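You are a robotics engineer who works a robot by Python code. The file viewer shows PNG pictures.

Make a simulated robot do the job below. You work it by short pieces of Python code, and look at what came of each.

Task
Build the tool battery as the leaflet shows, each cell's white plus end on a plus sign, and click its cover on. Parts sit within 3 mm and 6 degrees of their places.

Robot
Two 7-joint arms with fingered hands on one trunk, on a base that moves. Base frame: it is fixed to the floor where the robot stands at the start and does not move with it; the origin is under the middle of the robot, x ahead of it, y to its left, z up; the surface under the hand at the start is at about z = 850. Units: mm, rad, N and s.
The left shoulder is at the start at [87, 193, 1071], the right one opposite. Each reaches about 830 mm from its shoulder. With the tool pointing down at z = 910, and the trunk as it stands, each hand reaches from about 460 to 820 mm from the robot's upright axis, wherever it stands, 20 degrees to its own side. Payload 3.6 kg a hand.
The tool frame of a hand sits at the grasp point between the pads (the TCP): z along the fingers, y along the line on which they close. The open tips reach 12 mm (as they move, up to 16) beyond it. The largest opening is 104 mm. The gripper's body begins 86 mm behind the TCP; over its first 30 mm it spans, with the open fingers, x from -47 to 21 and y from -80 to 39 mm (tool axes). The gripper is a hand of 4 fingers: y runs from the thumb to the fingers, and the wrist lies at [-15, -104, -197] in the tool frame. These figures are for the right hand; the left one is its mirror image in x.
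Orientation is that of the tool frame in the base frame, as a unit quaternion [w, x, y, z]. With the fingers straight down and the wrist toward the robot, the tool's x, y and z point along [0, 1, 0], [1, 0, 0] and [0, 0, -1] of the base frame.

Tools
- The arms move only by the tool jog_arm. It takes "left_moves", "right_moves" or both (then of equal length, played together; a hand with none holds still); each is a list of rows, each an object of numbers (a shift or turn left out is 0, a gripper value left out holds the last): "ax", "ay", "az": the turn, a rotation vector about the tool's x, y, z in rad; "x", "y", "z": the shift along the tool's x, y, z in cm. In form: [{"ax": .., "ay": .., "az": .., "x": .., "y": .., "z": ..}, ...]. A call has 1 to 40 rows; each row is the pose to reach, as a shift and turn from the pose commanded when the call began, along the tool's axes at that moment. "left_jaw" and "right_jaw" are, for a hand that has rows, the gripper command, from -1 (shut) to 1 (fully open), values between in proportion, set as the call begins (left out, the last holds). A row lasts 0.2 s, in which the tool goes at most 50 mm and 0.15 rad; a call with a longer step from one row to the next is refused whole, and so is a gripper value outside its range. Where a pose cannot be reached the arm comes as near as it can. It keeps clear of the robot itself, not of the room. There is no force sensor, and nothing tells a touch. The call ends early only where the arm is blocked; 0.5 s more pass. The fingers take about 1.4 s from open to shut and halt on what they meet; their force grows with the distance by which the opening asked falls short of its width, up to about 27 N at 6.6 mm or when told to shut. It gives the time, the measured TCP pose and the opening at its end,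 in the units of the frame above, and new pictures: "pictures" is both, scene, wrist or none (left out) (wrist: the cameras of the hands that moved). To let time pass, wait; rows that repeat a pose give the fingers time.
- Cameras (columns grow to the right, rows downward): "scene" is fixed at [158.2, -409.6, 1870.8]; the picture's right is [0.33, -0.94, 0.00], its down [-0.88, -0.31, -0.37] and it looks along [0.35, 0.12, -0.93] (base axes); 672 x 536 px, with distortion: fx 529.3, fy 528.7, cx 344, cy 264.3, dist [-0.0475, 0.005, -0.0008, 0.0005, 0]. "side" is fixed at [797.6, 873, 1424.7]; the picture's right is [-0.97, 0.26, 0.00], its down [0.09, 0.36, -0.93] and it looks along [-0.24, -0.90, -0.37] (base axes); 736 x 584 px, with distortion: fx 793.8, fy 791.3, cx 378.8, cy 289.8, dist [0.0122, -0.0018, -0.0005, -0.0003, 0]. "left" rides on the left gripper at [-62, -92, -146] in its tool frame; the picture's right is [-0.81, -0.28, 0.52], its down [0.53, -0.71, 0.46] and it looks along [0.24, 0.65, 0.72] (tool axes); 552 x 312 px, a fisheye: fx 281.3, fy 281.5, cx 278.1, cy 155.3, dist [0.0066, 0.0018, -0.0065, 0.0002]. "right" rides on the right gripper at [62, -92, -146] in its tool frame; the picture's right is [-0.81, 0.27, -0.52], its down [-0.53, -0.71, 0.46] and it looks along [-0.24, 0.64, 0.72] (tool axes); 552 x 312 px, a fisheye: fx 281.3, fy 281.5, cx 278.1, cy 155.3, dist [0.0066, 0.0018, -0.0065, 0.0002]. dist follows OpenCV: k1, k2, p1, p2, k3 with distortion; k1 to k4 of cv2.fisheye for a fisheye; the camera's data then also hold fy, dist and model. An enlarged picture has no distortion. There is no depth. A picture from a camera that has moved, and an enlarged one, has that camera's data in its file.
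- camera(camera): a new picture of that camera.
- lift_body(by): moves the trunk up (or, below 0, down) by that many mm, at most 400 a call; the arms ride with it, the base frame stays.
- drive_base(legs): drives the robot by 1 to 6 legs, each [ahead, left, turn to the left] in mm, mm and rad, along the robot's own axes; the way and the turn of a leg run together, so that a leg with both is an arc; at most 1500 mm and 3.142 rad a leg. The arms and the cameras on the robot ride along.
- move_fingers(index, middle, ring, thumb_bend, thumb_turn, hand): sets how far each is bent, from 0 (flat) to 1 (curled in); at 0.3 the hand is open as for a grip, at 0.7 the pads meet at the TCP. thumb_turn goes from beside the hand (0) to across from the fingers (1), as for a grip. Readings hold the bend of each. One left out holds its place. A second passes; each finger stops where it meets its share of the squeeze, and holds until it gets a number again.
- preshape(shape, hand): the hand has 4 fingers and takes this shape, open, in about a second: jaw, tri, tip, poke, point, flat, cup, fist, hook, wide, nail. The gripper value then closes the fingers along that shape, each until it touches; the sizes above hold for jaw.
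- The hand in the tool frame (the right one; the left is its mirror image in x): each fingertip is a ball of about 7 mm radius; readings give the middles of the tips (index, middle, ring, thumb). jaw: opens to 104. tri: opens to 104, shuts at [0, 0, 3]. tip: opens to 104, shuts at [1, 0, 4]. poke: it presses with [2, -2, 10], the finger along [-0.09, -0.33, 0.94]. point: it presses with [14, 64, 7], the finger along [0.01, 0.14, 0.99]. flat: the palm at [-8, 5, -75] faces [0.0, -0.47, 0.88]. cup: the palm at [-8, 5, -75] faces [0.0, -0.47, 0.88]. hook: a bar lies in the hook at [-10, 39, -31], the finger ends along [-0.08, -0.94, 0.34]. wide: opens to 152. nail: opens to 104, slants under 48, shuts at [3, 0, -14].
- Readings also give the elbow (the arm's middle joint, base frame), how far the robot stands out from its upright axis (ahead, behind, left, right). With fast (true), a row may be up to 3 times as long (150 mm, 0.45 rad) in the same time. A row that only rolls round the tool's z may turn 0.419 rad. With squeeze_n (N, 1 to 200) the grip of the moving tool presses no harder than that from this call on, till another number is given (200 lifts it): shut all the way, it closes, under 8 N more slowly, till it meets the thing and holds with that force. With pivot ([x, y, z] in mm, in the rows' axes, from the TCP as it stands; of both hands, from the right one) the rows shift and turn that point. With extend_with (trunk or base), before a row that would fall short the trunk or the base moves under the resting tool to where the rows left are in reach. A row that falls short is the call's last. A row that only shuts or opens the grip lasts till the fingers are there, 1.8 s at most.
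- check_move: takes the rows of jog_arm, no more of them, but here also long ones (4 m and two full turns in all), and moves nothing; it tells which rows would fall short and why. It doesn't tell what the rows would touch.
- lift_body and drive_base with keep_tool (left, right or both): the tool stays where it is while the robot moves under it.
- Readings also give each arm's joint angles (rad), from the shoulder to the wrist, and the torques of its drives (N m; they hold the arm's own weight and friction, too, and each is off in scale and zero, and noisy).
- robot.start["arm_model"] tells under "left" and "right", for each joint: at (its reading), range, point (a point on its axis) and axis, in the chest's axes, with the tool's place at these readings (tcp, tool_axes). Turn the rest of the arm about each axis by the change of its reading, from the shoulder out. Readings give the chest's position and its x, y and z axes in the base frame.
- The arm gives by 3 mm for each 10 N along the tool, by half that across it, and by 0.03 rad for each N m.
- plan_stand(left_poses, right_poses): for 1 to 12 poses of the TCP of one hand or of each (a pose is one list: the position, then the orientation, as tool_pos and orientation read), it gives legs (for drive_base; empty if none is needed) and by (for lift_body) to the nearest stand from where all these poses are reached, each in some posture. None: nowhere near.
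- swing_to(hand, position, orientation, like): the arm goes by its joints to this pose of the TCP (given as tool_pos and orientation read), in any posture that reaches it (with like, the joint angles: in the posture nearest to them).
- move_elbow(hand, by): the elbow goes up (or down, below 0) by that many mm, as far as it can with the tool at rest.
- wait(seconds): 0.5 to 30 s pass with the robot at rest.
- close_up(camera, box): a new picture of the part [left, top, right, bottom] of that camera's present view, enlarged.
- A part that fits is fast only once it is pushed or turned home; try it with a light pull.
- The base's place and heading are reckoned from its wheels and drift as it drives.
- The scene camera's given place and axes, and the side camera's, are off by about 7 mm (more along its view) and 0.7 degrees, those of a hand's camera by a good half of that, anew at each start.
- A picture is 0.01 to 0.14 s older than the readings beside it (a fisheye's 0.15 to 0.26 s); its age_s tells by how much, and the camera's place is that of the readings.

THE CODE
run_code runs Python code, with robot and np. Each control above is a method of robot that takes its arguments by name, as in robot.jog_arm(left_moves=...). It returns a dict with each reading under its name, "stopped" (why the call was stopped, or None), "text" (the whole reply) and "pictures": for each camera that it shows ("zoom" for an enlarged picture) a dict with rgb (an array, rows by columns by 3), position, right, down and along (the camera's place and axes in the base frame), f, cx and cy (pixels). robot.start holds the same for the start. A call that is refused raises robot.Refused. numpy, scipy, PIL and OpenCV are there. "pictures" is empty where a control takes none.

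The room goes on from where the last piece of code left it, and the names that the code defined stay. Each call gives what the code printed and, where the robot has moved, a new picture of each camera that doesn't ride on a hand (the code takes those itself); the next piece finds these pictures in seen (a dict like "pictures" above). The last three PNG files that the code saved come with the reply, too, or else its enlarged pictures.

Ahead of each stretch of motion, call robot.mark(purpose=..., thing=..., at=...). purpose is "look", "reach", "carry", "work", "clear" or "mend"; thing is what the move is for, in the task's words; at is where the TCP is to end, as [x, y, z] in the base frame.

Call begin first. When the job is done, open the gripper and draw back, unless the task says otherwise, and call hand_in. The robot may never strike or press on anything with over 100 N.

Request:
begin()

```text
The code runs in /workdir/runs/start0.
time: 0.0
left_tool_pos: [513.3, 272.2, 1138.0]
left_orientation: [0.0, 0.707, 0.708, 0.0]
left_grip_width: 103.7
left_shape: jaw
left_bend: [0.3, 0.3, 0.3, 0.3, 0.97]
left_fingertips: [[-5.8, 58.0, 2.8], [10.5, 59.2, 4.5], [27.8, 60.8, -0.5], [-0.3, -58.6, 1.9]]
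left_joint angles: [2.229, 0.888, -0.693, 1.759, 1.264, -2.011, 0.642]
left_joint torques: [15.06, -0.73, 6.88, -0.27, -0.28, 0.86, 0.12]
left_elbow: [296.5, 424.0, 1105.3]
right_tool_pos: [426.7, -207.8, 1042.3]
right_orientation: [0.0, 0.707, 0.707, 0.0]
right_grip_width: 103.4
right_shape: jaw
right_bend: [0.3, 0.3, 0.3, 0.3, 0.97]
right_fingertips: [[6.4, 57.9, 2.4], [-10.5, 58.7, 3.2], [-28.4, 59.0, 0.1], [0.0, -59.3, 1.7]]
right_joint angles: [1.974, 0.979, -0.611, 2.328, -1.761, 2.009, -2.053]
right_joint torques: [10.79, 1.82, 3.33, -0.95, -0.62, -0.41, 0.05]
right_elbow: [273.5, -441.6, 1056.0]
trunk travel left (down, up): [-300.0, 236.0]
robot x, y, heading: [-1.4, -0.7, 0.001]
stands out: [590.0, 284.0, 501.0, 518.0]
chest position: [70.3, -0.6, 1081.9]
chest axes: [[0.8266, 0.0, -0.5628], [0.0, 1.0, 0.0], [0.5628, 0.0, 0.8266]]
at 0 s; pictures: scene, side
```

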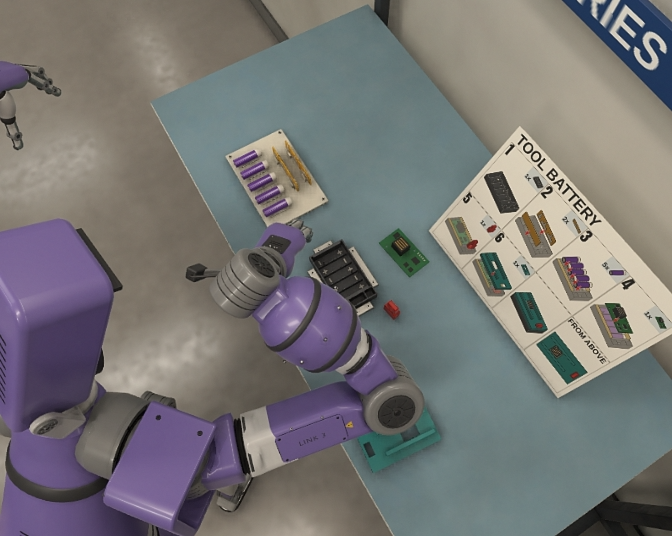

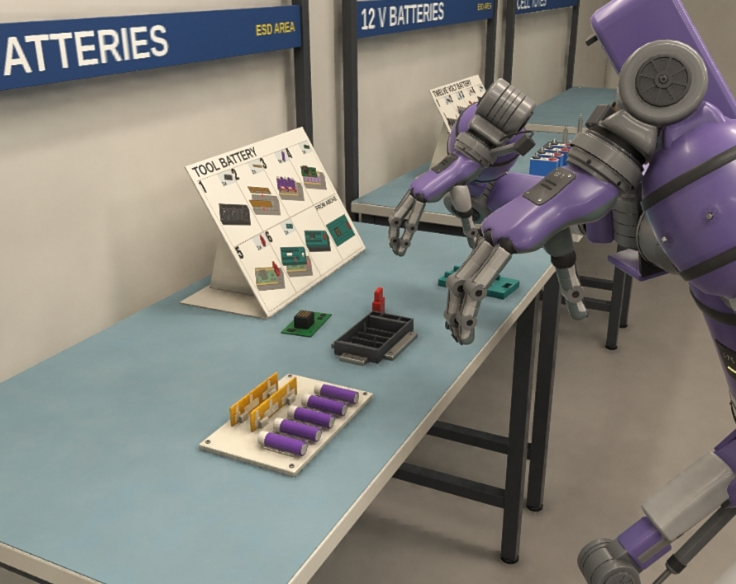

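```python
from PIL import Image
import numpy as np
def save(p,name):
    Image.fromarray(p['rgb']).save(name)
def zoom(cam,box,name):
    r=robot.close_up(camera=cam,box=box)
    p=r['pictures']['zoom']; save(p,name); return p
z1=zoom('scene',[425,120,672,400],'a.png')
z2=zoom('side',[180,120,380,320],'b.png')
print(z1['rgb'].shape, {k:v for k,v in z1.items() if k!='rgb'})
print(robot.start.keys())
print(robot.start['arm_model'])
```

```text
(538, 672, 3) {'position': array([ 158.2, -409.6, 1870.8]), 'right': array([ 0.3329, -0.943 ,  0.    ]), 'down': array([-0.8766, -0.3094, -0.3685]), 'along': array([ 0.3475,  0.1227, -0.9296]), 'f': 993.9, 'cx': 1.1, 'cy': 276.5, 'age_s': 0.027}
dict_keys(['stopped', 'text', 'time', 'left_tool_pos', 'left_orientation', 'left_grip_width', 'left_shape', 'left_bend', 'left_fingertips', 'left_joint angles', 'left_joint torques', 'left_elbow', 'right_tool_pos', 'right_orientation', 'right_grip_width', 'right_shape', 'right_bend', 'right_fingertips', 'right_joint angles', 'right_joint torques', 'right_elbow', 'trunk travel left (down, up)', 'robot x, y, heading', 'stands out', 'chest position', 'chest axes', 'pictures', 'arm_model'])
{'left': {'at': [2.22879, 0.88837, -0.69324, 1.75912, 1.26309, -2.0101, 0.64211], 'range': [[-1.15192, 2.96706], [-0.40143, 2.56563], [-2.56563, 2.56563], [0.03491, 2.51327], [-2.86234, 2.86234], [-2.00713, 2.00713], [-3.00197, 3.00197]], 'point': [[20.0, 124.6, 0.0], [20.0, 192.6, 0.0], [66.7, 265.2, 36.1], [173.4, 423.0, 146.9], [171.6, 393.1, 238.8], [138.3, 287.2, 400.1], [190.4, 287.2, 382.5]], 'axis': [[0.0, -1.0, 0.0], [-0.6115, 0.0, 0.7912], [-0.499, -0.7761, -0.3857], [0.8631, -0.4851, -0.1406], [0.17, 0.5412, -0.8235], [-0.1918, -0.8015, -0.5663], [-0.9471, 0.0, 0.3208]], 'slides': [False, False, False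, False, False, False, False], 'tcp': [335.7, 272.1, 296.0], 'tool_axes': [[-0.0004, 1.0, -0.0011], [0.8262, 0.001, 0.5633], [0.5633, -0.0007, -0.8262]]}, 'right': {'at': [1.97309, 0.97983, -0.61052, 2.32862, -1.76034, 2.0094, -2.05216], 'range': [[-1.15192, 2.96706], [-0.40143, 2.56563], [-2.56563, 2.56563], [0.03491, 2.51327], [-2.86234, 2.86234], [-2.00713, 2.00713], [-3.00197, 3.00197]], 'point': [[20.0, -124.6, 0.0], [20.0, -192.6, 0.0], [68.0, -270.3, 20.4], [183.4, -442.4, 95.5], [171.9, -379.6, 168.1], [119.6, -222.4, 272.5], [171.7, -222.4, 254.8]], 'axis': [[0.0, -1.0, 0.0], [0.3915, 0.0, -0.9202], [0.5127, -0.8304, 0.2181], [-0.8506, -0.4565, 0.2611], [-0.2673, 0.8028, 0.533], [-0.2845, 0.4628, -0.8396], [0.947, -0.0004, -0.3211]], 'slides': [False, False, False, False, False, False, False], 'tcp': [317.0, -207.5, 168.3], 'tool_axes': [[0.0003, 1.0, -0.0004], [0.8264, 0.0, 0.5631], [0.5631, -0.0005, -0.8264]]}}
at 0 s; pictures: a.png, b.png
```

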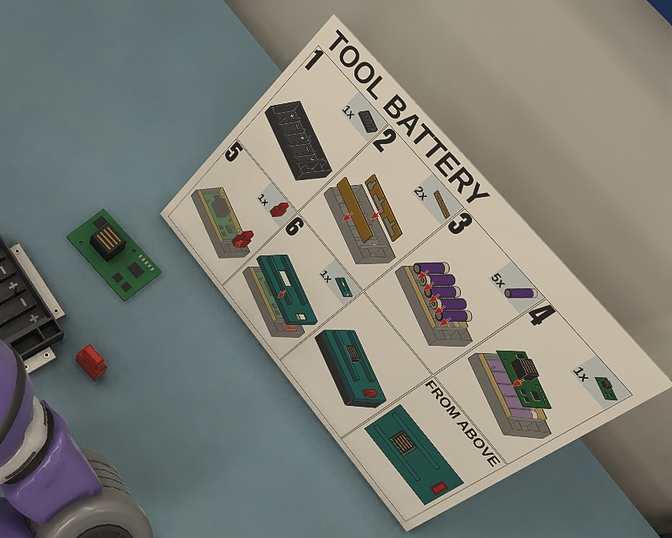

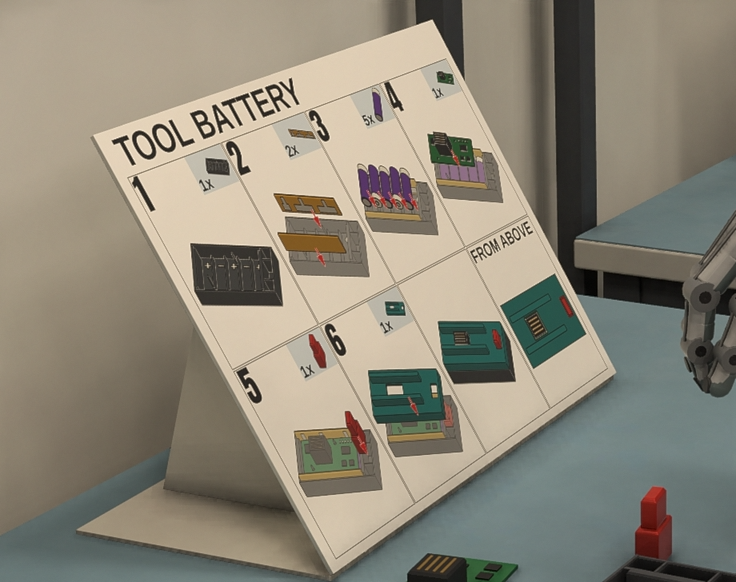

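```python
import cv2
def rect_leaf():
    # rectified mosaics
    pass
a=zoom('scene',[470,150,570,250],'a.png')
b=zoom('scene',[540,230,650,340],'b.png')
c=zoom('scene',[435,200,555,340],'c.png')
```

```text
at 0 s; pictures: a.png, b.png, c.png
```

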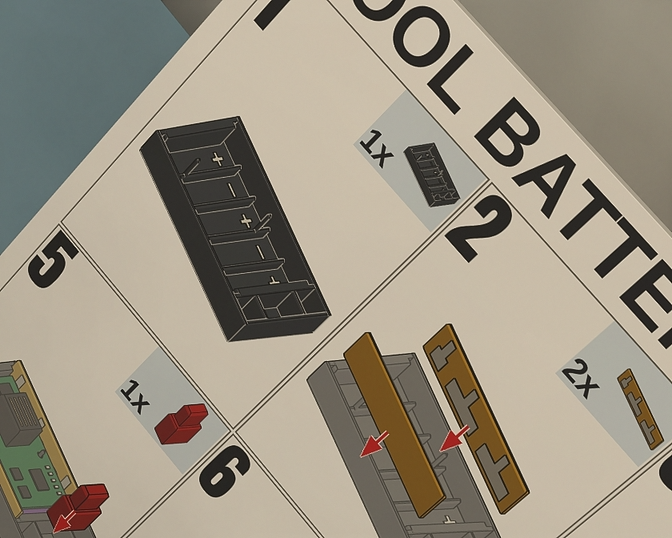

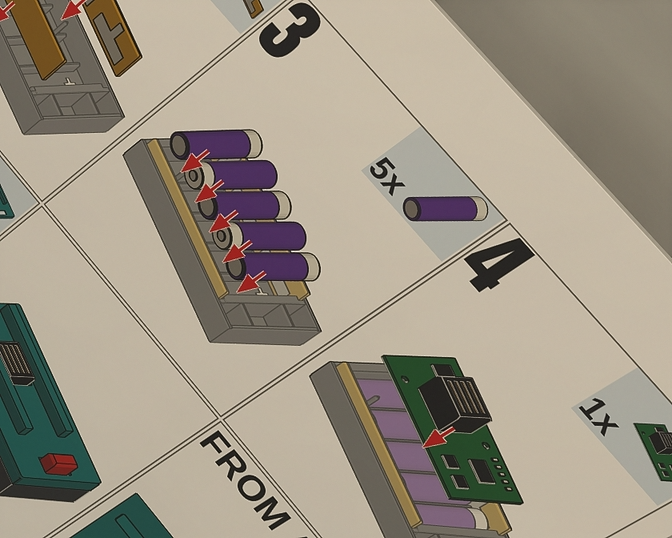

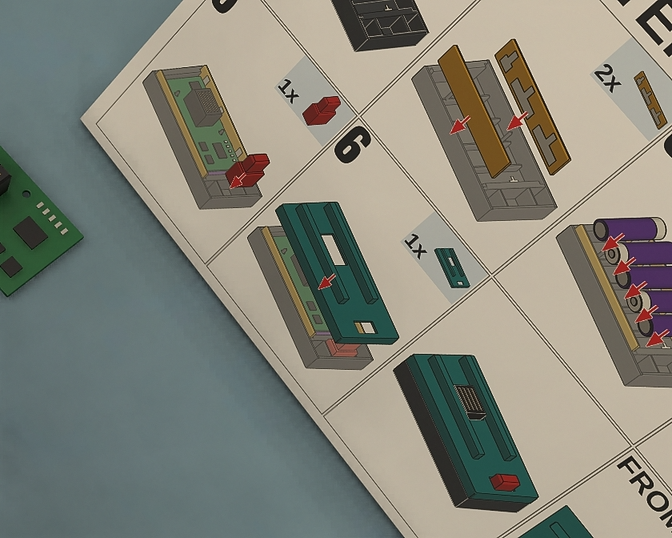

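```python
def K(p): return np.array([[p['f'],0,p['cx']],[0,p['f'],p['cy']],[0,0,1.]])
src=np.float32([[334,14],[674,392],[408,531],[161,215]])
W,H=2000,1300
Hm=cv2.getPerspectiveTransform(np.float32([[0,0],[W,0],[W,H],[0,H]]),src) # leaflet->z1
Hn=np.linalg.inv(K(z1))@Hm
out=np.zeros((H,W,3),np.uint8)
def paste(p):
    M=K(p)@Hn
    im=cv2.warpPerspective(p['rgb'],M,(W,H),flags=cv2.WARP_INVERSE_MAP|cv2.INTER_CUBIC)
    m=cv2.warpPerspective(np.full(p['rgb'].shape[:2],255,np.uint8),M,(W,H),flags=cv2.WARP_INVERSE_MAP)
    out[m==255]=im[m==255]
paste(z1)
for x0 in range(425,672,75):
  for y0 in range(120,400,65):
    try:
        x0_=min(x0,672-100)
        p=robot.close_up(camera='scene',box=[x0_,y0,x0_+100,y0+80])['pictures']['zoom']; paste(p)
    except Exception as e: print(e)
Image.fromarray(out[100:750,:1050]).save('a.png')
Image.fromarray(out[100:750,950:]).save('b.png')
Image.fromarray(out[650:,:]).save('c.png')
```

```text
at 0 s; pictures: a.png, b.png, c.png
```

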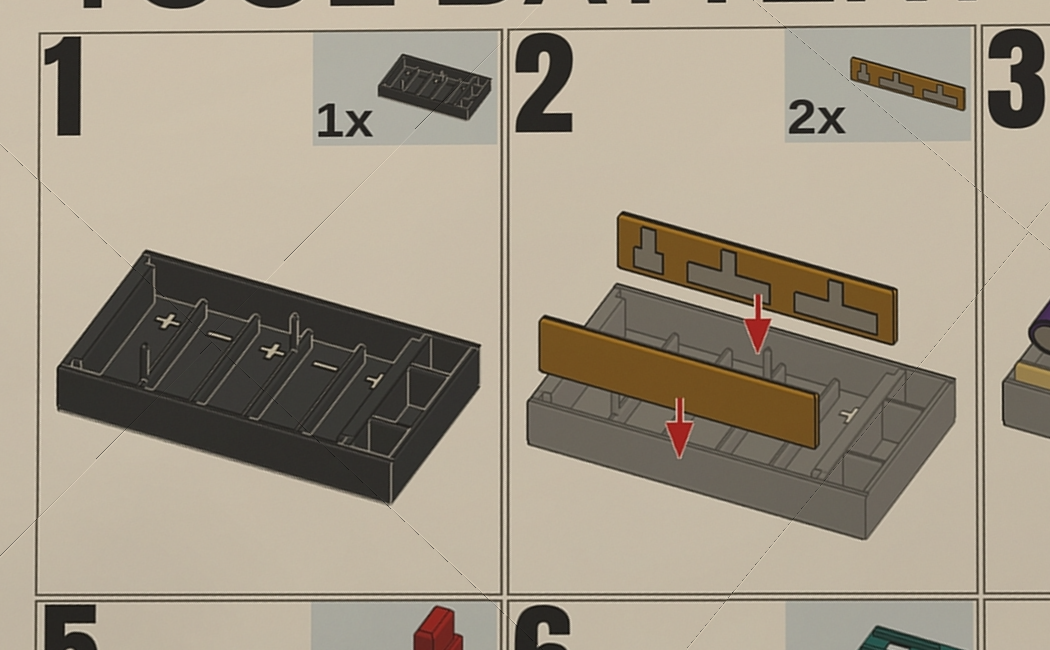

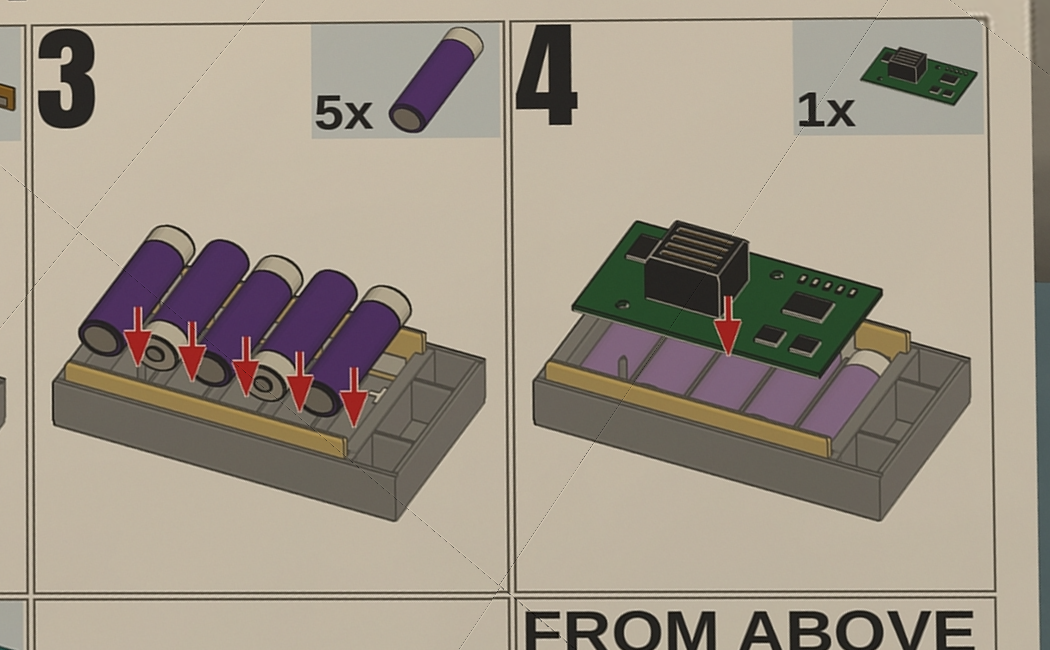

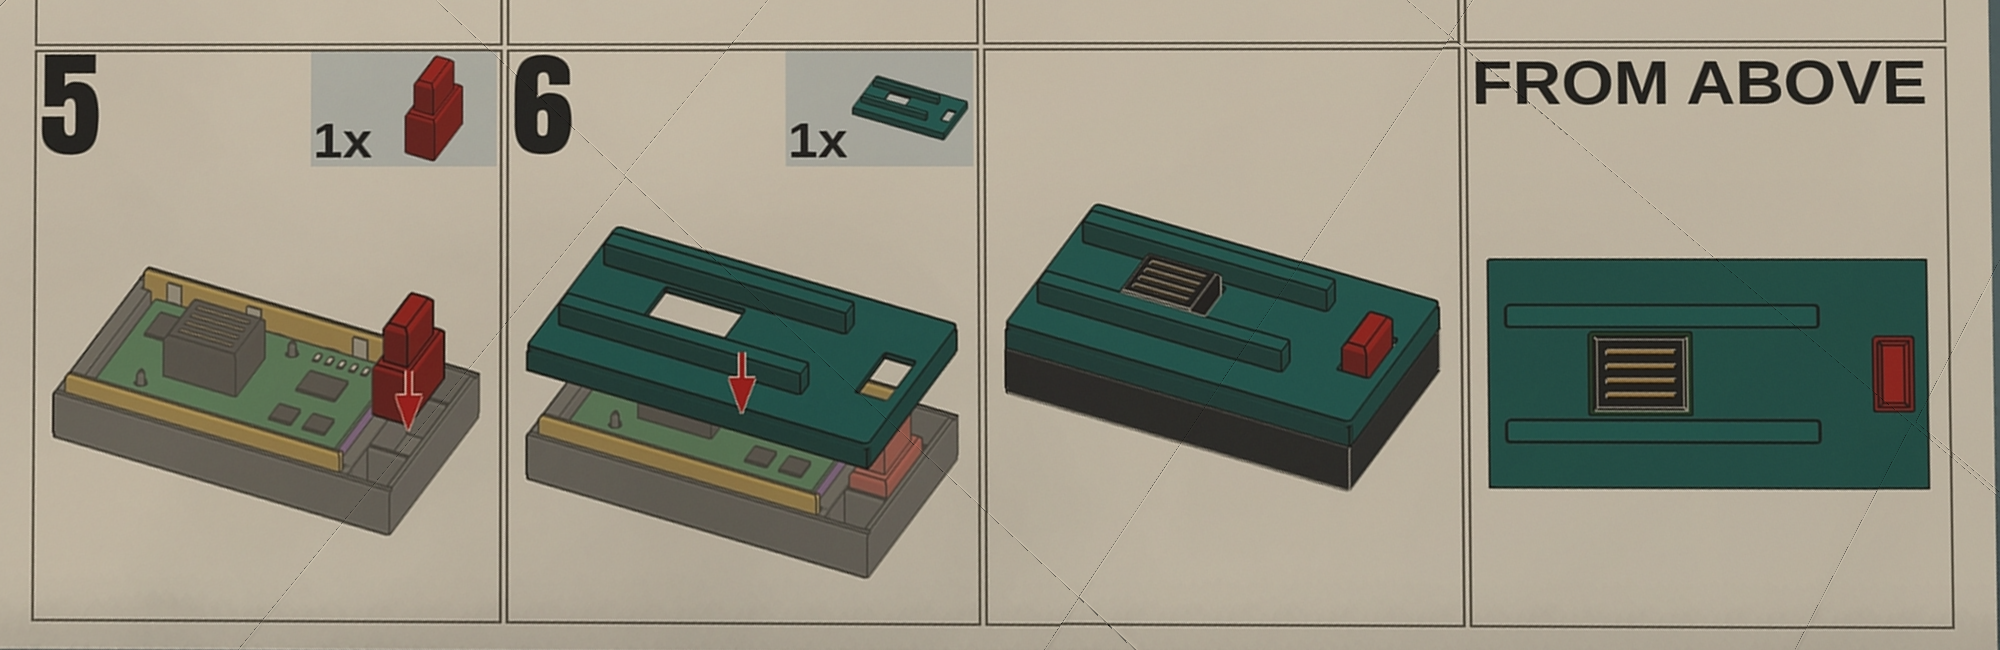

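```python
sc_tray=zoom('scene',[220,120,335,230],'a.png')
sc_case=zoom('scene',[295,225,395,325],'b.png')
sc_pcb=zoom('scene',[360,220,440,330],'c.png')
```

```text
at 0 s; pictures: a.png, b.png, c.png
```

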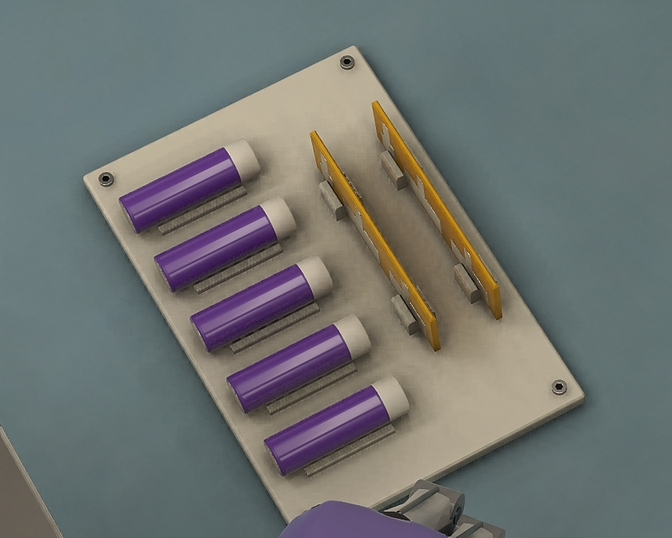

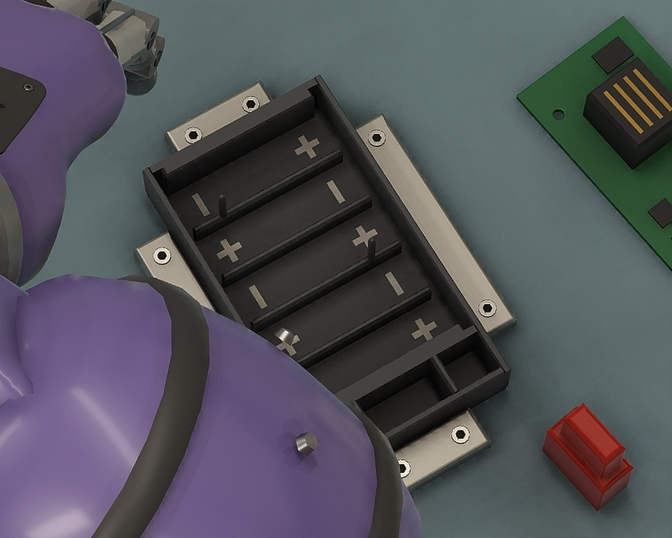

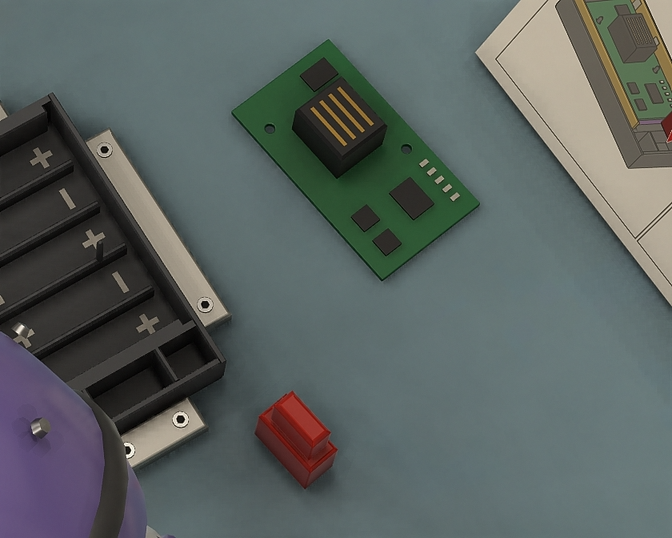

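```python
sd_tray=zoom('side',[195,350,380,480],'a.png')
sd_case=zoom('side',[315,275,435,375],'b.png')
sd_cov=zoom('side',[420,230,540,330],'c.png')
```

```text
at 0 s; pictures: a.png, b.png, c.png
```

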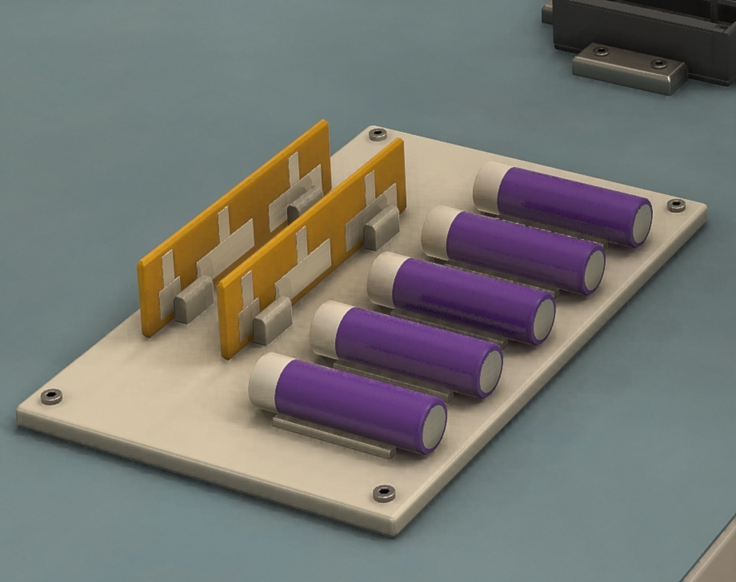

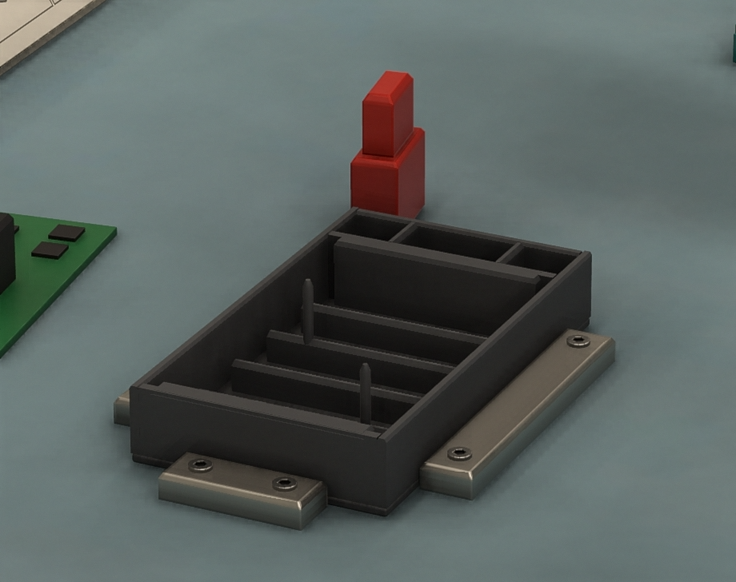

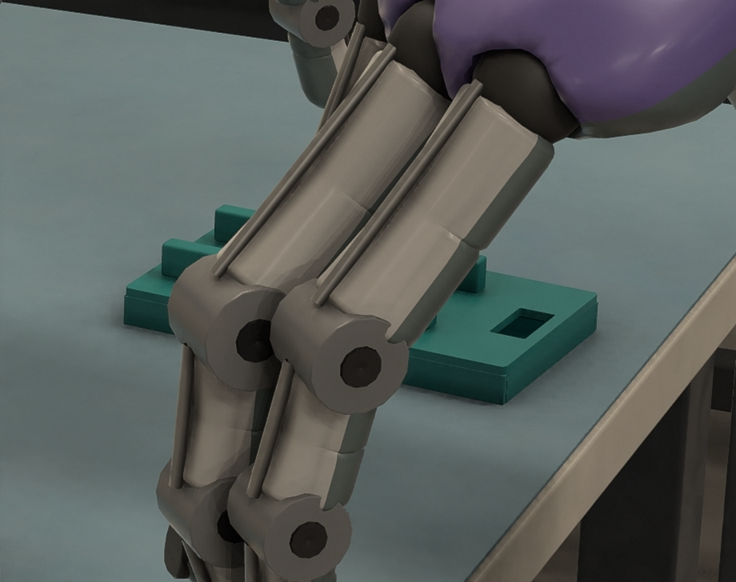

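```python
pl=robot.camera(camera='left')['pictures']['left']; save(pl,'a.png')
pr=robot.camera(camera='right')['pictures']['right']; save(pr,'b.png')
print({k:v for k,v in pl.items() if k!='rgb'})
print({k:v for k,v in pr.items() if k!='rgb'})
sc_cov=zoom('scene',[345,390,455,490],'c.png')
```

```text
{'position': array([ 422.1,  208.3, 1283.6]), 'right': array([-0.2752, -0.8106, -0.5169]), 'down': array([-0.7131,  0.5328, -0.4558]), 'along': array([ 0.6448,  0.2431, -0.7246]), 'f': 281.3, 'cx': 278.1, 'cy': 155.3, 'fy': 281.5, 'dist': array([ 0.0066,  0.0018, -0.0065,  0.0002]), 'model': 'fisheye', 'age_s': 0.238}
{'position': array([ 334.7, -144.8, 1189.5]), 'right': array([ 0.275 , -0.81  ,  0.5179]), 'down': array([-0.7137, -0.5329, -0.4545]), 'along': array([ 0.6441, -0.2447, -0.7247]), 'f': 281.3, 'cx': 278.1, 'cy': 155.3, 'fy': 281.5, 'dist': array([ 0.0066,  0.0018, -0.0065,  0.0002]), 'model': 'fisheye', 'age_s': 0.199}
at 0 s; pictures: a.png, b.png, c.png
```

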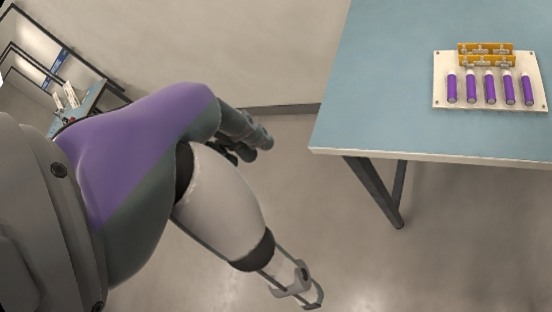

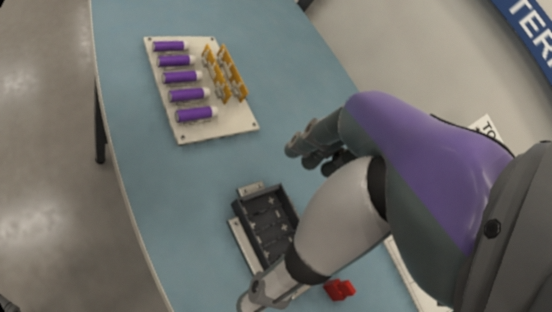

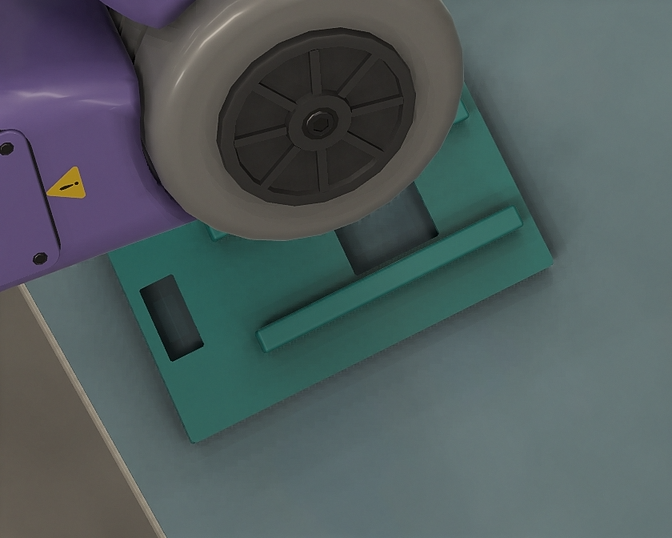

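```python
lf_tray=zoom('left',[425,25,552,125],'a.png')
rt_tray=zoom('right',[135,25,275,155],'b.png')
rt_case=zoom('right',[215,170,365,312],'c.png')
for p in (lf_tray,rt_tray,rt_case,sc_tray,sc_case,sd_tray,sd_case): print(p['rgb'].shape,{k:v for k,v in p.items() if k!='rgb'})
```

```text
(552, 552, 3) {'position': array([ 422.1,  208.3, 1283.6]), 'right': array([-0.2752, -0.8106, -0.5169]), 'down': array([-0.7131,  0.5328, -0.4558]), 'along': array([ 0.6448,  0.2431, -0.7246]), 'f': 499.7, 'cx': -288.5, 'cy': 505.2, 'age_s': 0.238}
(552, 552, 3) {'position': array([ 334.7, -144.8, 1189.5]), 'right': array([ 0.275 , -0.81  ,  0.5179]), 'down': array([-0.7137, -0.5329, -0.4545]), 'along': array([ 0.6441, -0.2447, -0.7247]), 'f': 928.7, 'cx': 562.1, 'cy': 532.0, 'age_s': 0.199}
(552, 552, 3) {'position': array([ 334.7, -144.8, 1189.5]), 'right': array([ 0.275 , -0.81  ,  0.5179]), 'down': array([-0.7137, -0.5329, -0.4545]), 'along': array([ 0.6441, -0.2447, -0.7247]), 'f': 900.7, 'cx': 229.6, 'cy': -37.9, 'age_s': 0.199}
(538, 672, 3) {'position': array([ 158.2, -409.6, 1870.8]), 'right': array([ 0.3329, -0.943 ,  0.    ]), 'down': array([-0.8766, -0.3094, -0.3685]), 'along': array([ 0.3475,  0.1227, -0.9296]), 'f': 2565.6, 'cx': 660.1, 'cy': 704.1, 'age_s': 0.027}
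(538, 672, 3) {'position': array([ 158.2, -409.6, 1870.8]), 'right': array([ 0.3329, -0.943 ,  0.    ]), 'down': array([-0.8766, -0.3094, -0.3685]), 'along': array([ 0.3475,  0.1227, -0.9296]), 'f': 2837.6, 'cx': 330.6, 'cy': 211.0, 'age_s': 0.027}
(582, 736, 3) {'position': array([ 797.6,  873. , 1424.7]), 'right': array([-0.9665,  0.2567,  0.    ]), 'down': array([ 0.0947,  0.3566, -0.9295]), 'along': array([-0.2386, -0.8983, -0.3689]), 'f': 3159.6, 'cx': 730.9, 'cy': -208.7, 'age_s': 0.034}
(582, 736, 3) {'position': array([ 797.6,  873. , 1424.7]), 'right': array([-0.9665,  0.2567,  0.    ]), 'down': array([ 0.0947,  0.3566, -0.9295]), 'along': array([-0.2386, -0.8983, -0.3689]), 'f': 4609.4, 'cx': 390.0, 'cy': 86.2, 'age_s': 0.034}
at 0 s; pictures: a.png, b.png, c.png
```

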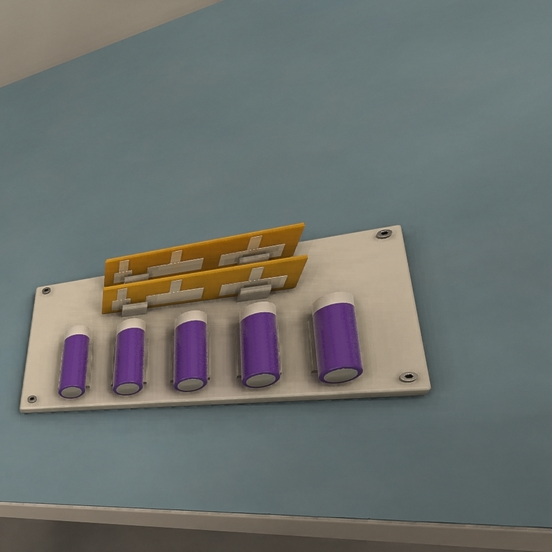

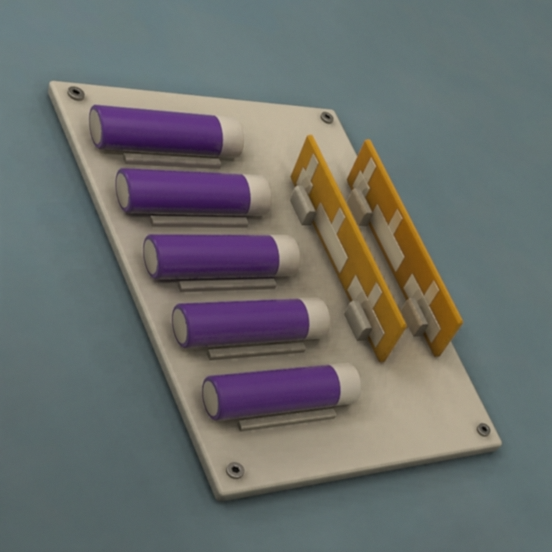

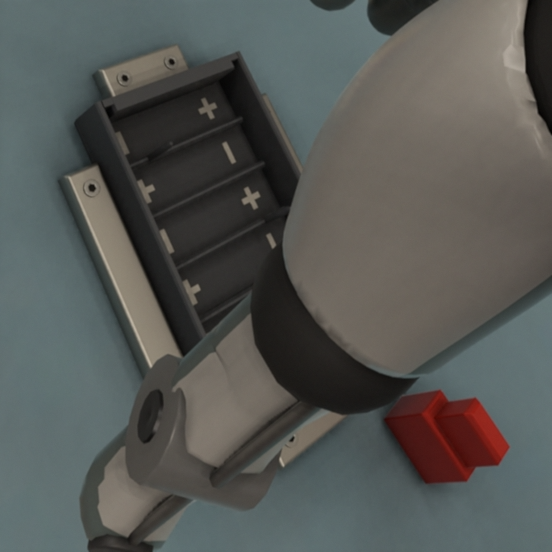

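```python
from scipy.spatial.transform import Rotation as Rot
from scipy.optimize import least_squares
np.set_printoptions(precision=2,suppress=True,linewidth=150)
def Rc(p): return np.array([p['right'],p['down'],p['along']]).T
def ray(p,uv):
    d=Rc(p)@np.array([(uv[0]-p['cx'])/p['f'],(uv[1]-p['cy'])/p['f'],1.]); return np.array(p['position'],float),d/np.linalg.norm(d)
def proj(p,X):
    q=(np.array(X,float)-p['position'])@Rc(p); return np.stack([p['f']*q[...,0]/q[...,2]+p['cx'],p['f']*q[...,1]/q[...,2]+p['cy']],-1)
def onz(p,uv,z):
    o,d=ray(p,uv); return o+d*(z-o[2])/d[2]
def tri(obs):
    A=np.zeros((3,3));b=np.zeros(3)
    for p,uv in obs:
        o,d=ray(p,uv);M=np.eye(3)-np.outer(d,d);A+=M;b+=M@o
    X=np.linalg.solve(A,b)
    res=[np.linalg.norm(np.cross(X-ray(p,uv)[0],ray(p,uv)[1])) for p,uv in obs]
    return X,np.array(res)
def darkc(p,uv,r=5):
    g=p['rgb'].astype(float).mean(2); u,v=int(round(uv[0])),int(round(uv[1]))
    s=g[v-r:v+r+1,u-r:u+r+1]; w=np.clip(s.min()+0.45*(np.percentile(s,85)-s.min())-s,0,None)
    yy,xx=np.mgrid[v-r:v+r+1,u-r:u+r+1]; return np.array([(w*xx).sum()/w.sum(),(w*yy).sum()/w.sum()])
OBS={
 'T_nl':[(sc_tray,(106,179)),(sd_tray,(384,492)),(lf_tray,(32,399)),(rt_tray,(76,92))],
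 'T_fl':[(sc_tray,(347,62)),(sd_tray,(51,396)),(lf_tray,(46,290)),(rt_tray,(327,117))],
 'T_fr':[(sc_tray,(559,386)),(sd_tray,(377,133)),(lf_tray,(384,233)),(rt_tray,(484,429))],
 'T_nr':[(sd_tray,(676,204)),(lf_tray,(408,377)),(rt_tray,(235,470))],
 'S1a':[(sc_tray,(313,132)),(sd_tray,(223,281)),(lf_tray,(103,288)),(rt_tray,(310,136))],
 'S1b':[(sc_tray,(436,318)),(sd_tray,(402,139)),(lf_tray,(307,256)),(rt_tray,(405,326))],
 'S2a':[(sc_tray,(375,102)),(sd_tray,(142,261)),(lf_tray,(106,260)),(rt_tray,(368,140))],
 'S2b':[(sc_tray,(498,287)),(sd_tray,(325,121)),(lf_tray,(304,223)),(rt_tray,(461,322))],
 'F_ln':[(sc_case,(193,135)),(sd_case,(285,483)),(rt_case,(125,78))],
 'F_lf':[(sc_case,(251,104)),(sd_case,(200,465)),(rt_case,(171,62))],
 'F_nl':[(sc_case,(162,256)),(sd_case,(459,453)),(rt_case,(92,188))],
 'C_fl':[(sc_case,(319,75)),(sd_case,(130,388)),(rt_case,(240,52))],
 'C_nl':[(sc_case,(143,170)),(sd_case,(386,438)),(rt_case,(96,103))],
 'C_fr':[(sc_case,(511,372)),(sd_case,(356,208))],
 'P1':[(sc_case,(222,196)),(sd_case,(365,364))],
 'P2':[(sc_case,(372,238)),(sd_case,(307,279))],
}
for k,o in OBS.items():
    X,r=tri(o); print(k,X,r)
```

```text
T_nl [690.4   41.93 863.91] [7.49 3.26 4.29 6.18]
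T_fl [785.93 -39.56 865.08] [8.3  3.62 4.75 6.91]
T_fr [ 655.42 -191.66  866.92] [8.43 4.42 3.48 7.74]
T_nr [ 559.12 -115.49  860.64] [3.5  4.3  1.26]
S1a [728.13 -48.85 893.08] [7.62 3.3  4.04 7.14]
S1b [ 655.57 -134.68  892.97] [7.99 4.73 3.15 6.96]
S2a [752.27 -69.45 893.27] [7.78 3.48 4.21 6.89]
S2b [ 679.6  -155.01  893.4 ] [7.8  4.38 3.72 7.05]
F_ln [ 538.81 -222.17  865.51] [8.5  3.92 8.01]
F_lf [ 558.45 -238.74  865.44] [8.54 3.69 8.04]
F_nl [ 488.16 -227.98  865.67] [8.3  4.13 7.86]
C_fl [ 572.52 -262.04  880.15] [8.75 3.84 8.49]
C_nl [ 513.18 -211.97  880.49] [8.42 3.82 7.76]
C_fr [ 485.22 -360.91  881.81] [4.88 4.88]
P1 [ 513.49 -238.48  888.69] [4.06 4.06]
P2 [ 515.67 -296.75  889.49] [4.33 4.33]
at 0 s; pictures: none, as the robot has not moved
```

```python
def q2R(q): return Rot.from_quat([q[1],q[2],q[3],q[0]]).as_matrix()
def R2q(R):
    q=Rot.from_matrix(R).as_quat(); return [q[3],q[0],q[1],q[2]]
def tips(st,h): return np.array(st[h+'_tool_pos'])+np.array(st[h+'_fingertips'])@q2R(st[h+'_orientation']).T
st0=robot.start
def draw_tips(p,st,hands,name,r=7):
    im=p['rgb'].copy()
    for h in hands:
        for X in tips(st,h):
            uv=proj(p,X); d=(X-p['position'])@p['along']
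            cv2.circle(im,(int(uv[0]*8),int(uv[1]*8)),int(8*r*p['f']/d),(255,255,0),1,cv2.LINE_AA,3)
    Image.fromarray(im).save(name)
sd_lf=zoom('side',[420,250,610,360],'a.png'); draw_tips(sd_lf,st0,['left','right'],'a.png')
sd_rf=zoom('side',[375,165,495,265],'b.png'); draw_tips(sd_rf,st0,['left','right'],'b.png')
sc_lf=zoom('scene',[0,60,110,160],'c.png'); draw_tips(sc_lf,st0,['left','right'],'c.png')
```

```text
at 0 s; pictures: a.png, b.png, c.png
```

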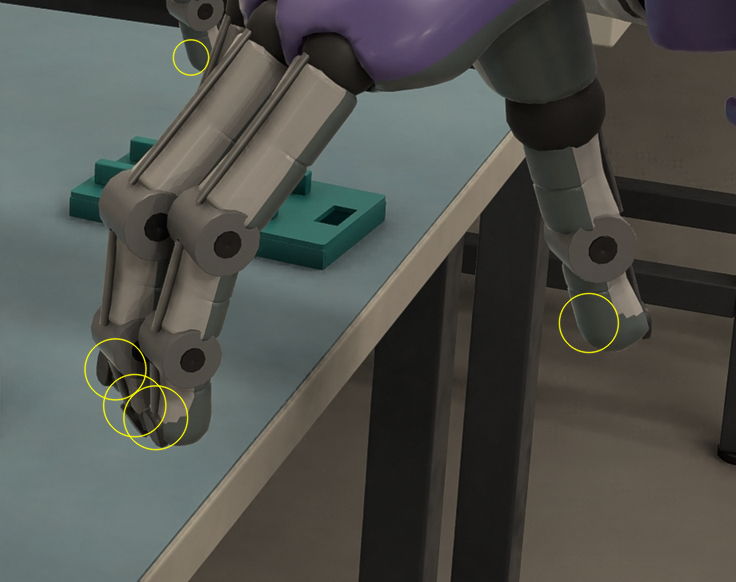

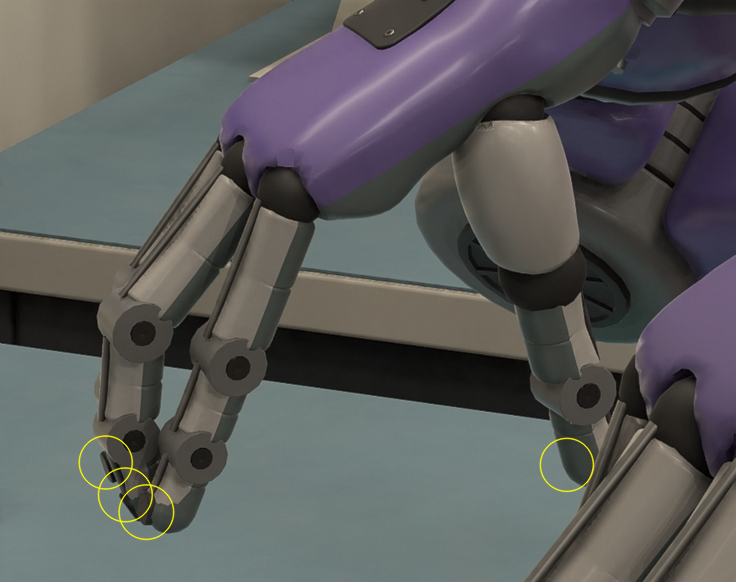

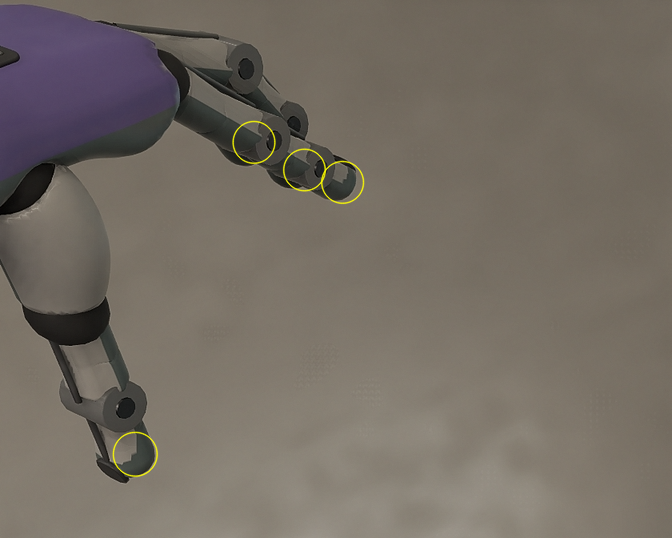

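```python
rt_f=zoom('right',[270,110,370,190],'a.png'); draw_tips(rt_f,st0,['right'],'a.png')
lf_f=zoom('left',[195,100,295,180],'b.png'); draw_tips(lf_f,st0,['left'],'b.png')
sc_rf=zoom('scene',[255,200,345,280],'c.png'); draw_tips(sc_rf,st0,['right'],'c.png')
```

```text
at 0 s; pictures: a.png, b.png, c.png
```

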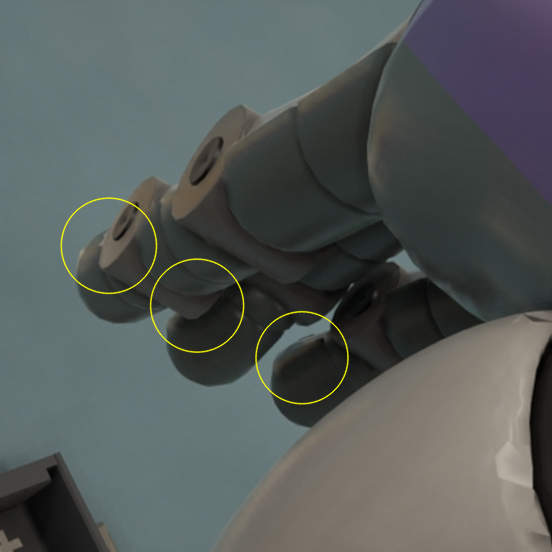

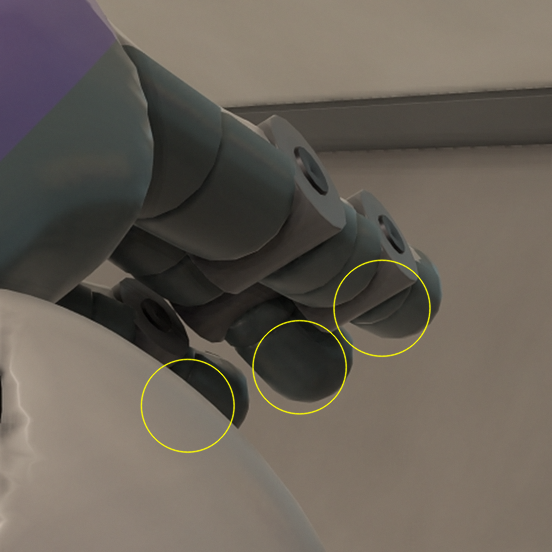

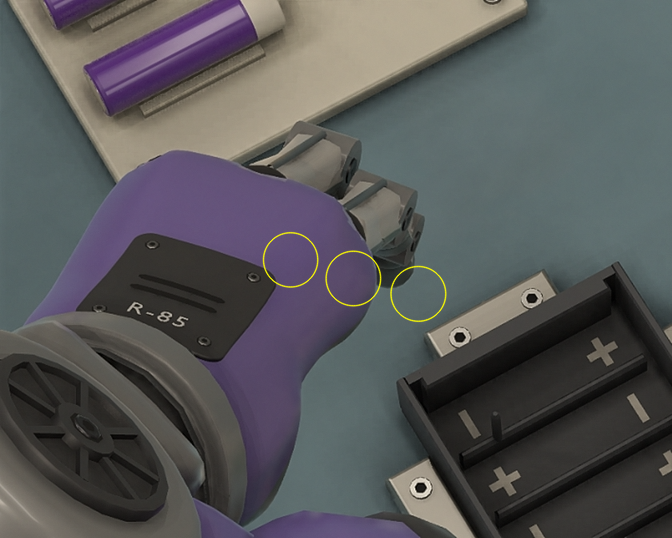

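```python
CAMS=['scene','side','left','right']
for p in (z1,sc_tray,sc_case,sc_pcb,sc_cov,sc_lf,sc_rf): p['cam']='scene'
for p in (z2,sd_tray,sd_case,sd_cov,sd_lf,sd_rf): p['cam']='side'
for p in (lf_tray,lf_f): p['cam']='left'
for p in (rt_tray,rt_case,rt_f): p['cam']='right'
CAL={c:np.zeros(6) for c in CAMS}
def cor(p,cal=None):
    c=(cal or CAL)[p['cam']]; R=Rc(p); U,_,Vt=np.linalg.svd(R); R=U@Vt
    R2=R@Rot.from_rotvec(c[3:]).as_matrix()
    q=dict(p); q['position']=np.array(p['position'])+R@c[:3]; q['right'],q['down'],q['along']=R2.T; return q
tl,tr=tips(st0,'left'),tips(st0,'right')
KN=[(rt_f,(120,281),tr[0]),(rt_f,(210,343),tr[1]),(rt_f,(313,385),tr[2]),
    (lf_f,(398,294),tl[0]),(lf_f,(311,358),tl[1]),(lf_f,(205,393),tl[2]),
    (sc_rf,(389,266),tr[2]),(sc_lf,(134,454),tl[3]),(sc_lf,(336,180),tl[2]),
    (sd_lf,(605,322),tl[3]),(sd_lf,(183,418),tl[2]),(sd_rf,(172,507),tr[0]),(sd_rf,(588,463),tr[3])]
LEVEL=[['T_nl','T_fl','T_fr','T_nr'],['S1a','S1b','S2a','S2b'],['F_ln','F_lf','F_nl'],['C_fl','C_nl','C_fr'],['P1','P2']]
def perp(p,uv,X):
    e=proj(p,X)-np.array(uv); return e*((X-p['position'])@p['along'])/p['f']
def BA():
    keys=list(OBS)
    X0=np.array([tri([(cor(p),uv) for p,uv in OBS[k]])[0] for k in keys])
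    def f(x):
        cal={c:x[6*i:6*i+6]*np.array([1,1,1,1e-3,1e-3,1e-3]) for i,c in enumerate(CAMS)}
        X=x[24:].reshape(-1,3); r=[]; cc={}
        def C(p):
            if id(p) not in cc: cc[id(p)]=cor(p,cal)
            return cc[id(p)]
        for i,c in enumerate(CAMS):
            s=1 if i<2 else .55
            r+=list(x[6*i:6*i+3]/(np.array([5,5,8])*s))+list(x[6*i+3:6*i+6]/(8*s))
        for k,Xk in zip(keys,X):
            for p,uv in OBS[k]: r+=list(perp(C(p),uv,Xk)/(0.8 if p is lf_tray else 0.45))
        for p,uv,Xk in KN: r+=list(perp(C(p),uv,Xk)/1.0)
        for g in LEVEL:
            z=np.array([X[keys.index(k),2] for k in g]); r+=list((z-z.mean())/0.3)
        return np.array(r)
    x0=np.concatenate([CAL[c]*np.array([1,1,1,1e3,1e3,1e3]) for c in CAMS]+[X0.ravel()])
    s=least_squares(f,x0)
    for i,c in enumerate(CAMS): CAL[c]=s.x[6*i:6*i+6]*np.array([1,1,1,1e-3,1e-3,1e-3]); print(c,s.x[6*i:6*i+6])
    print('cost',s.cost,len(s.fun),len(s.x))
    cov=np.linalg.inv(s.jac.T@s.jac); sd=np.sqrt(np.diag(cov))[24:].reshape(-1,3)
    P={k:X for k,X in zip(keys,s.x[24:].reshape(-1,3))}
    for k,sk in zip(keys,sd): print(k,P[k],sk,tri([(cor(p),uv) for p,uv in OBS[k]])[1])
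    for p,uv,Xk in KN: print(p['cam'],perp(cor(p),uv,Xk),end='; ')
    return P
PT=BA()
```

```text
scene [  7.92   4.44 -34.47  -3.6    0.2    4.51]
side [ -4.69   0.16 -10.98   0.05  -1.98  -1.03]
left [-1.85  0.59  0.8  -7.74 -8.17 -1.69]
right [-0.99 -4.03 -2.13  8.44 -3.94  4.16]
cost 358.6102418814714 170 72
T_nl [695.78  47.05 862.11] [1.02 0.69 1.05] [1.38 1.38 1.72 0.17]
T_fl [793.7  -35.82 862.13] [1.26 0.78 1.1 ] [0.89 0.74 1.41 0.32]
T_fr [ 662.11 -191.81  861.71] [0.96 0.81 1.06] [0.15 0.32 0.55 0.22]
T_nr [ 564.35 -108.87  861.63] [0.77 0.68 1.02] [0.31 0.8  0.87]
S1a [734.9  -45.6  890.19] [1.07 0.69 1.02] [0.55 0.16 0.25 0.47]
S1b [ 661.66 -133.33  889.54] [0.91 0.69 1.  ] [0.98 1.08 0.46 0.11]
S2a [759.76 -66.53 890.16] [1.14 0.73 1.03] [0.51 0.31 0.72 0.11]
S2b [ 686.32 -154.13  889.56] [0.97 0.74 1.01] [0.57 0.7  0.39 0.18]
F_ln [ 543.14 -224.53  860.18] [0.77 0.77 1.03] [0.33 0.16 0.18]
F_lf [ 563.25 -241.56  860.09] [0.8  0.82 1.04] [0.2  0.16 0.22]
F_nl [ 491.33 -230.69  860.02] [0.71 0.76 1.03] [0.68 0.59 0.24]
C_fl [ 577.84 -265.64  874.74] [0.82 0.86 1.03] [0.2  0.18 0.31]
C_nl [ 517.03 -214.15  875.01] [0.71 0.72 1.01] [0.29 0.44 0.21]
C_fr [ 484.93 -374.9   874.56] [0.8  1.06 1.06] [0.41 0.41]
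P1 [ 514.24 -248.13  882.27] [0.74 0.84 1.02] [0.19 0.19]
P2 [ 516.43 -308.49  882.35] [0.78 0.93 1.03] [0.14 0.14]
right [0.04 0.63]; right [-0.34  0.09]; right [-0.14  1.47]; left [ 1.22 -0.3 ]; left [ 1.84 -1.03]; left [ 0.93 -0.52]; scene [1.46 1.06]; scene [12.29  2.46]; scene [-18.8   -7.18]; side [-0.45 -0.11]; side [-1.26 -0.83]; side [0.1  1.68]; side [0.23 1.05];
at 0 s; pictures: none, as the robot has not moved
```

```python
KN[8]=(sc_lf,(336,180),tl[0])
for c in CAMS: CAL[c]=np.zeros(6)
PT=BA()
```

```text
scene [  2.27   4.82 -17.1   -3.75   5.62   7.92]
side [-3.54  0.23 -4.27 -0.02 -2.71 -0.17]
left [-1.55  0.68  0.91 -5.28 -3.39  1.53]
right [-1.18 -4.46  2.5   2.34 -1.8   4.57]
cost 26.253642463091282 170 72
T_nl [694.72  41.84 860.42] [1.02 0.69 1.06] [0.29 0.32 0.34 0.22]
T_fl [791.73 -40.6  860.41] [1.27 0.79 1.11] [0.34 0.35 0.45 0.11]
T_fr [ 660.47 -194.72  860.59] [0.96 0.82 1.07] [0.18 0.23 0.24 0.01]
T_nr [ 563.44 -112.11  860.45] [0.78 0.69 1.03] [0.24 0.23 0.05]
S1a [733.2  -50.06 888.51] [1.07 0.7  1.02] [0.09 0.4  0.59 0.53]
S1b [ 660.18 -136.69  888.2 ] [0.91 0.7  1.  ] [1.   0.91 0.33 0.27]
S2a [757.83 -70.87 888.48] [1.14 0.74 1.04] [0.2  0.13 0.19 0.13]
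S2b [ 684.58 -157.39  888.22] [0.98 0.75 1.02] [0.43 0.36 0.26 0.37]
F_ln [ 542.61 -226.12  859.99] [0.77 0.78 1.04] [0.13 0.08 0.19]
F_lf [ 562.49 -243.03  859.9 ] [0.8  0.83 1.04] [0.04 0.12 0.09]
F_nl [ 491.34 -231.95  859.91] [0.71 0.77 1.03] [0.27 0.19 0.09]
C_fl [ 576.82 -266.81  874.59] [0.82 0.87 1.03] [0.42 0.22 0.48]
C_nl [ 516.75 -215.68  874.89] [0.71 0.73 1.02] [0.02 0.1  0.12]
C_fr [ 484.88 -373.87  874.62] [0.8  1.06 1.06] [0.21 0.21]
P1 [ 513.95 -249.05  882.21] [0.74 0.84 1.02] [0.02 0.02]
P2 [ 516.07 -308.55  882.34] [0.78 0.94 1.04] [0.05 0.05]
right [-0.02 -0.38]; right [-0.13 -0.77]; right [0.36 0.71]; left [-0.16  0.17]; left [ 0.45 -0.5 ]; left [-0.48  0.08]; scene [ 0.75 -0.02]; scene [-0.3  -0.79]; scene [-0.56  0.68]; side [ 0.64 -0.19]; side [-1.14 -0.61]; side [-0.06  1.18]; side [0.7  0.38];
at 0 s; pictures: none, as the robot has not moved
```

```python
def Z(cam,box,name=None):
    p=robot.close_up(camera=cam,box=box)['pictures']['zoom']; p['cam']=cam
    if name: save(p,name)
    return p
def crop(p,box,s,name):
    im=p['rgb'][box[1]:box[3],box[0]:box[2]]
    im=cv2.resize(im,None,fx=s,fy=s,interpolation=cv2.INTER_CUBIC)
    im=(255*(im/255.)**0.6).astype(np.uint8)
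    Image.fromarray(im).save(name)
crop(sd_case,(110,190,620,530),2.5,'a.png')
crop(sc_case,(120,60,530,480),2.5,'b.png')
crop(rt_case,(50,30,320,350),3,'c.png')
```

```text
at 0 s; pictures: a.png, b.png, c.png
```

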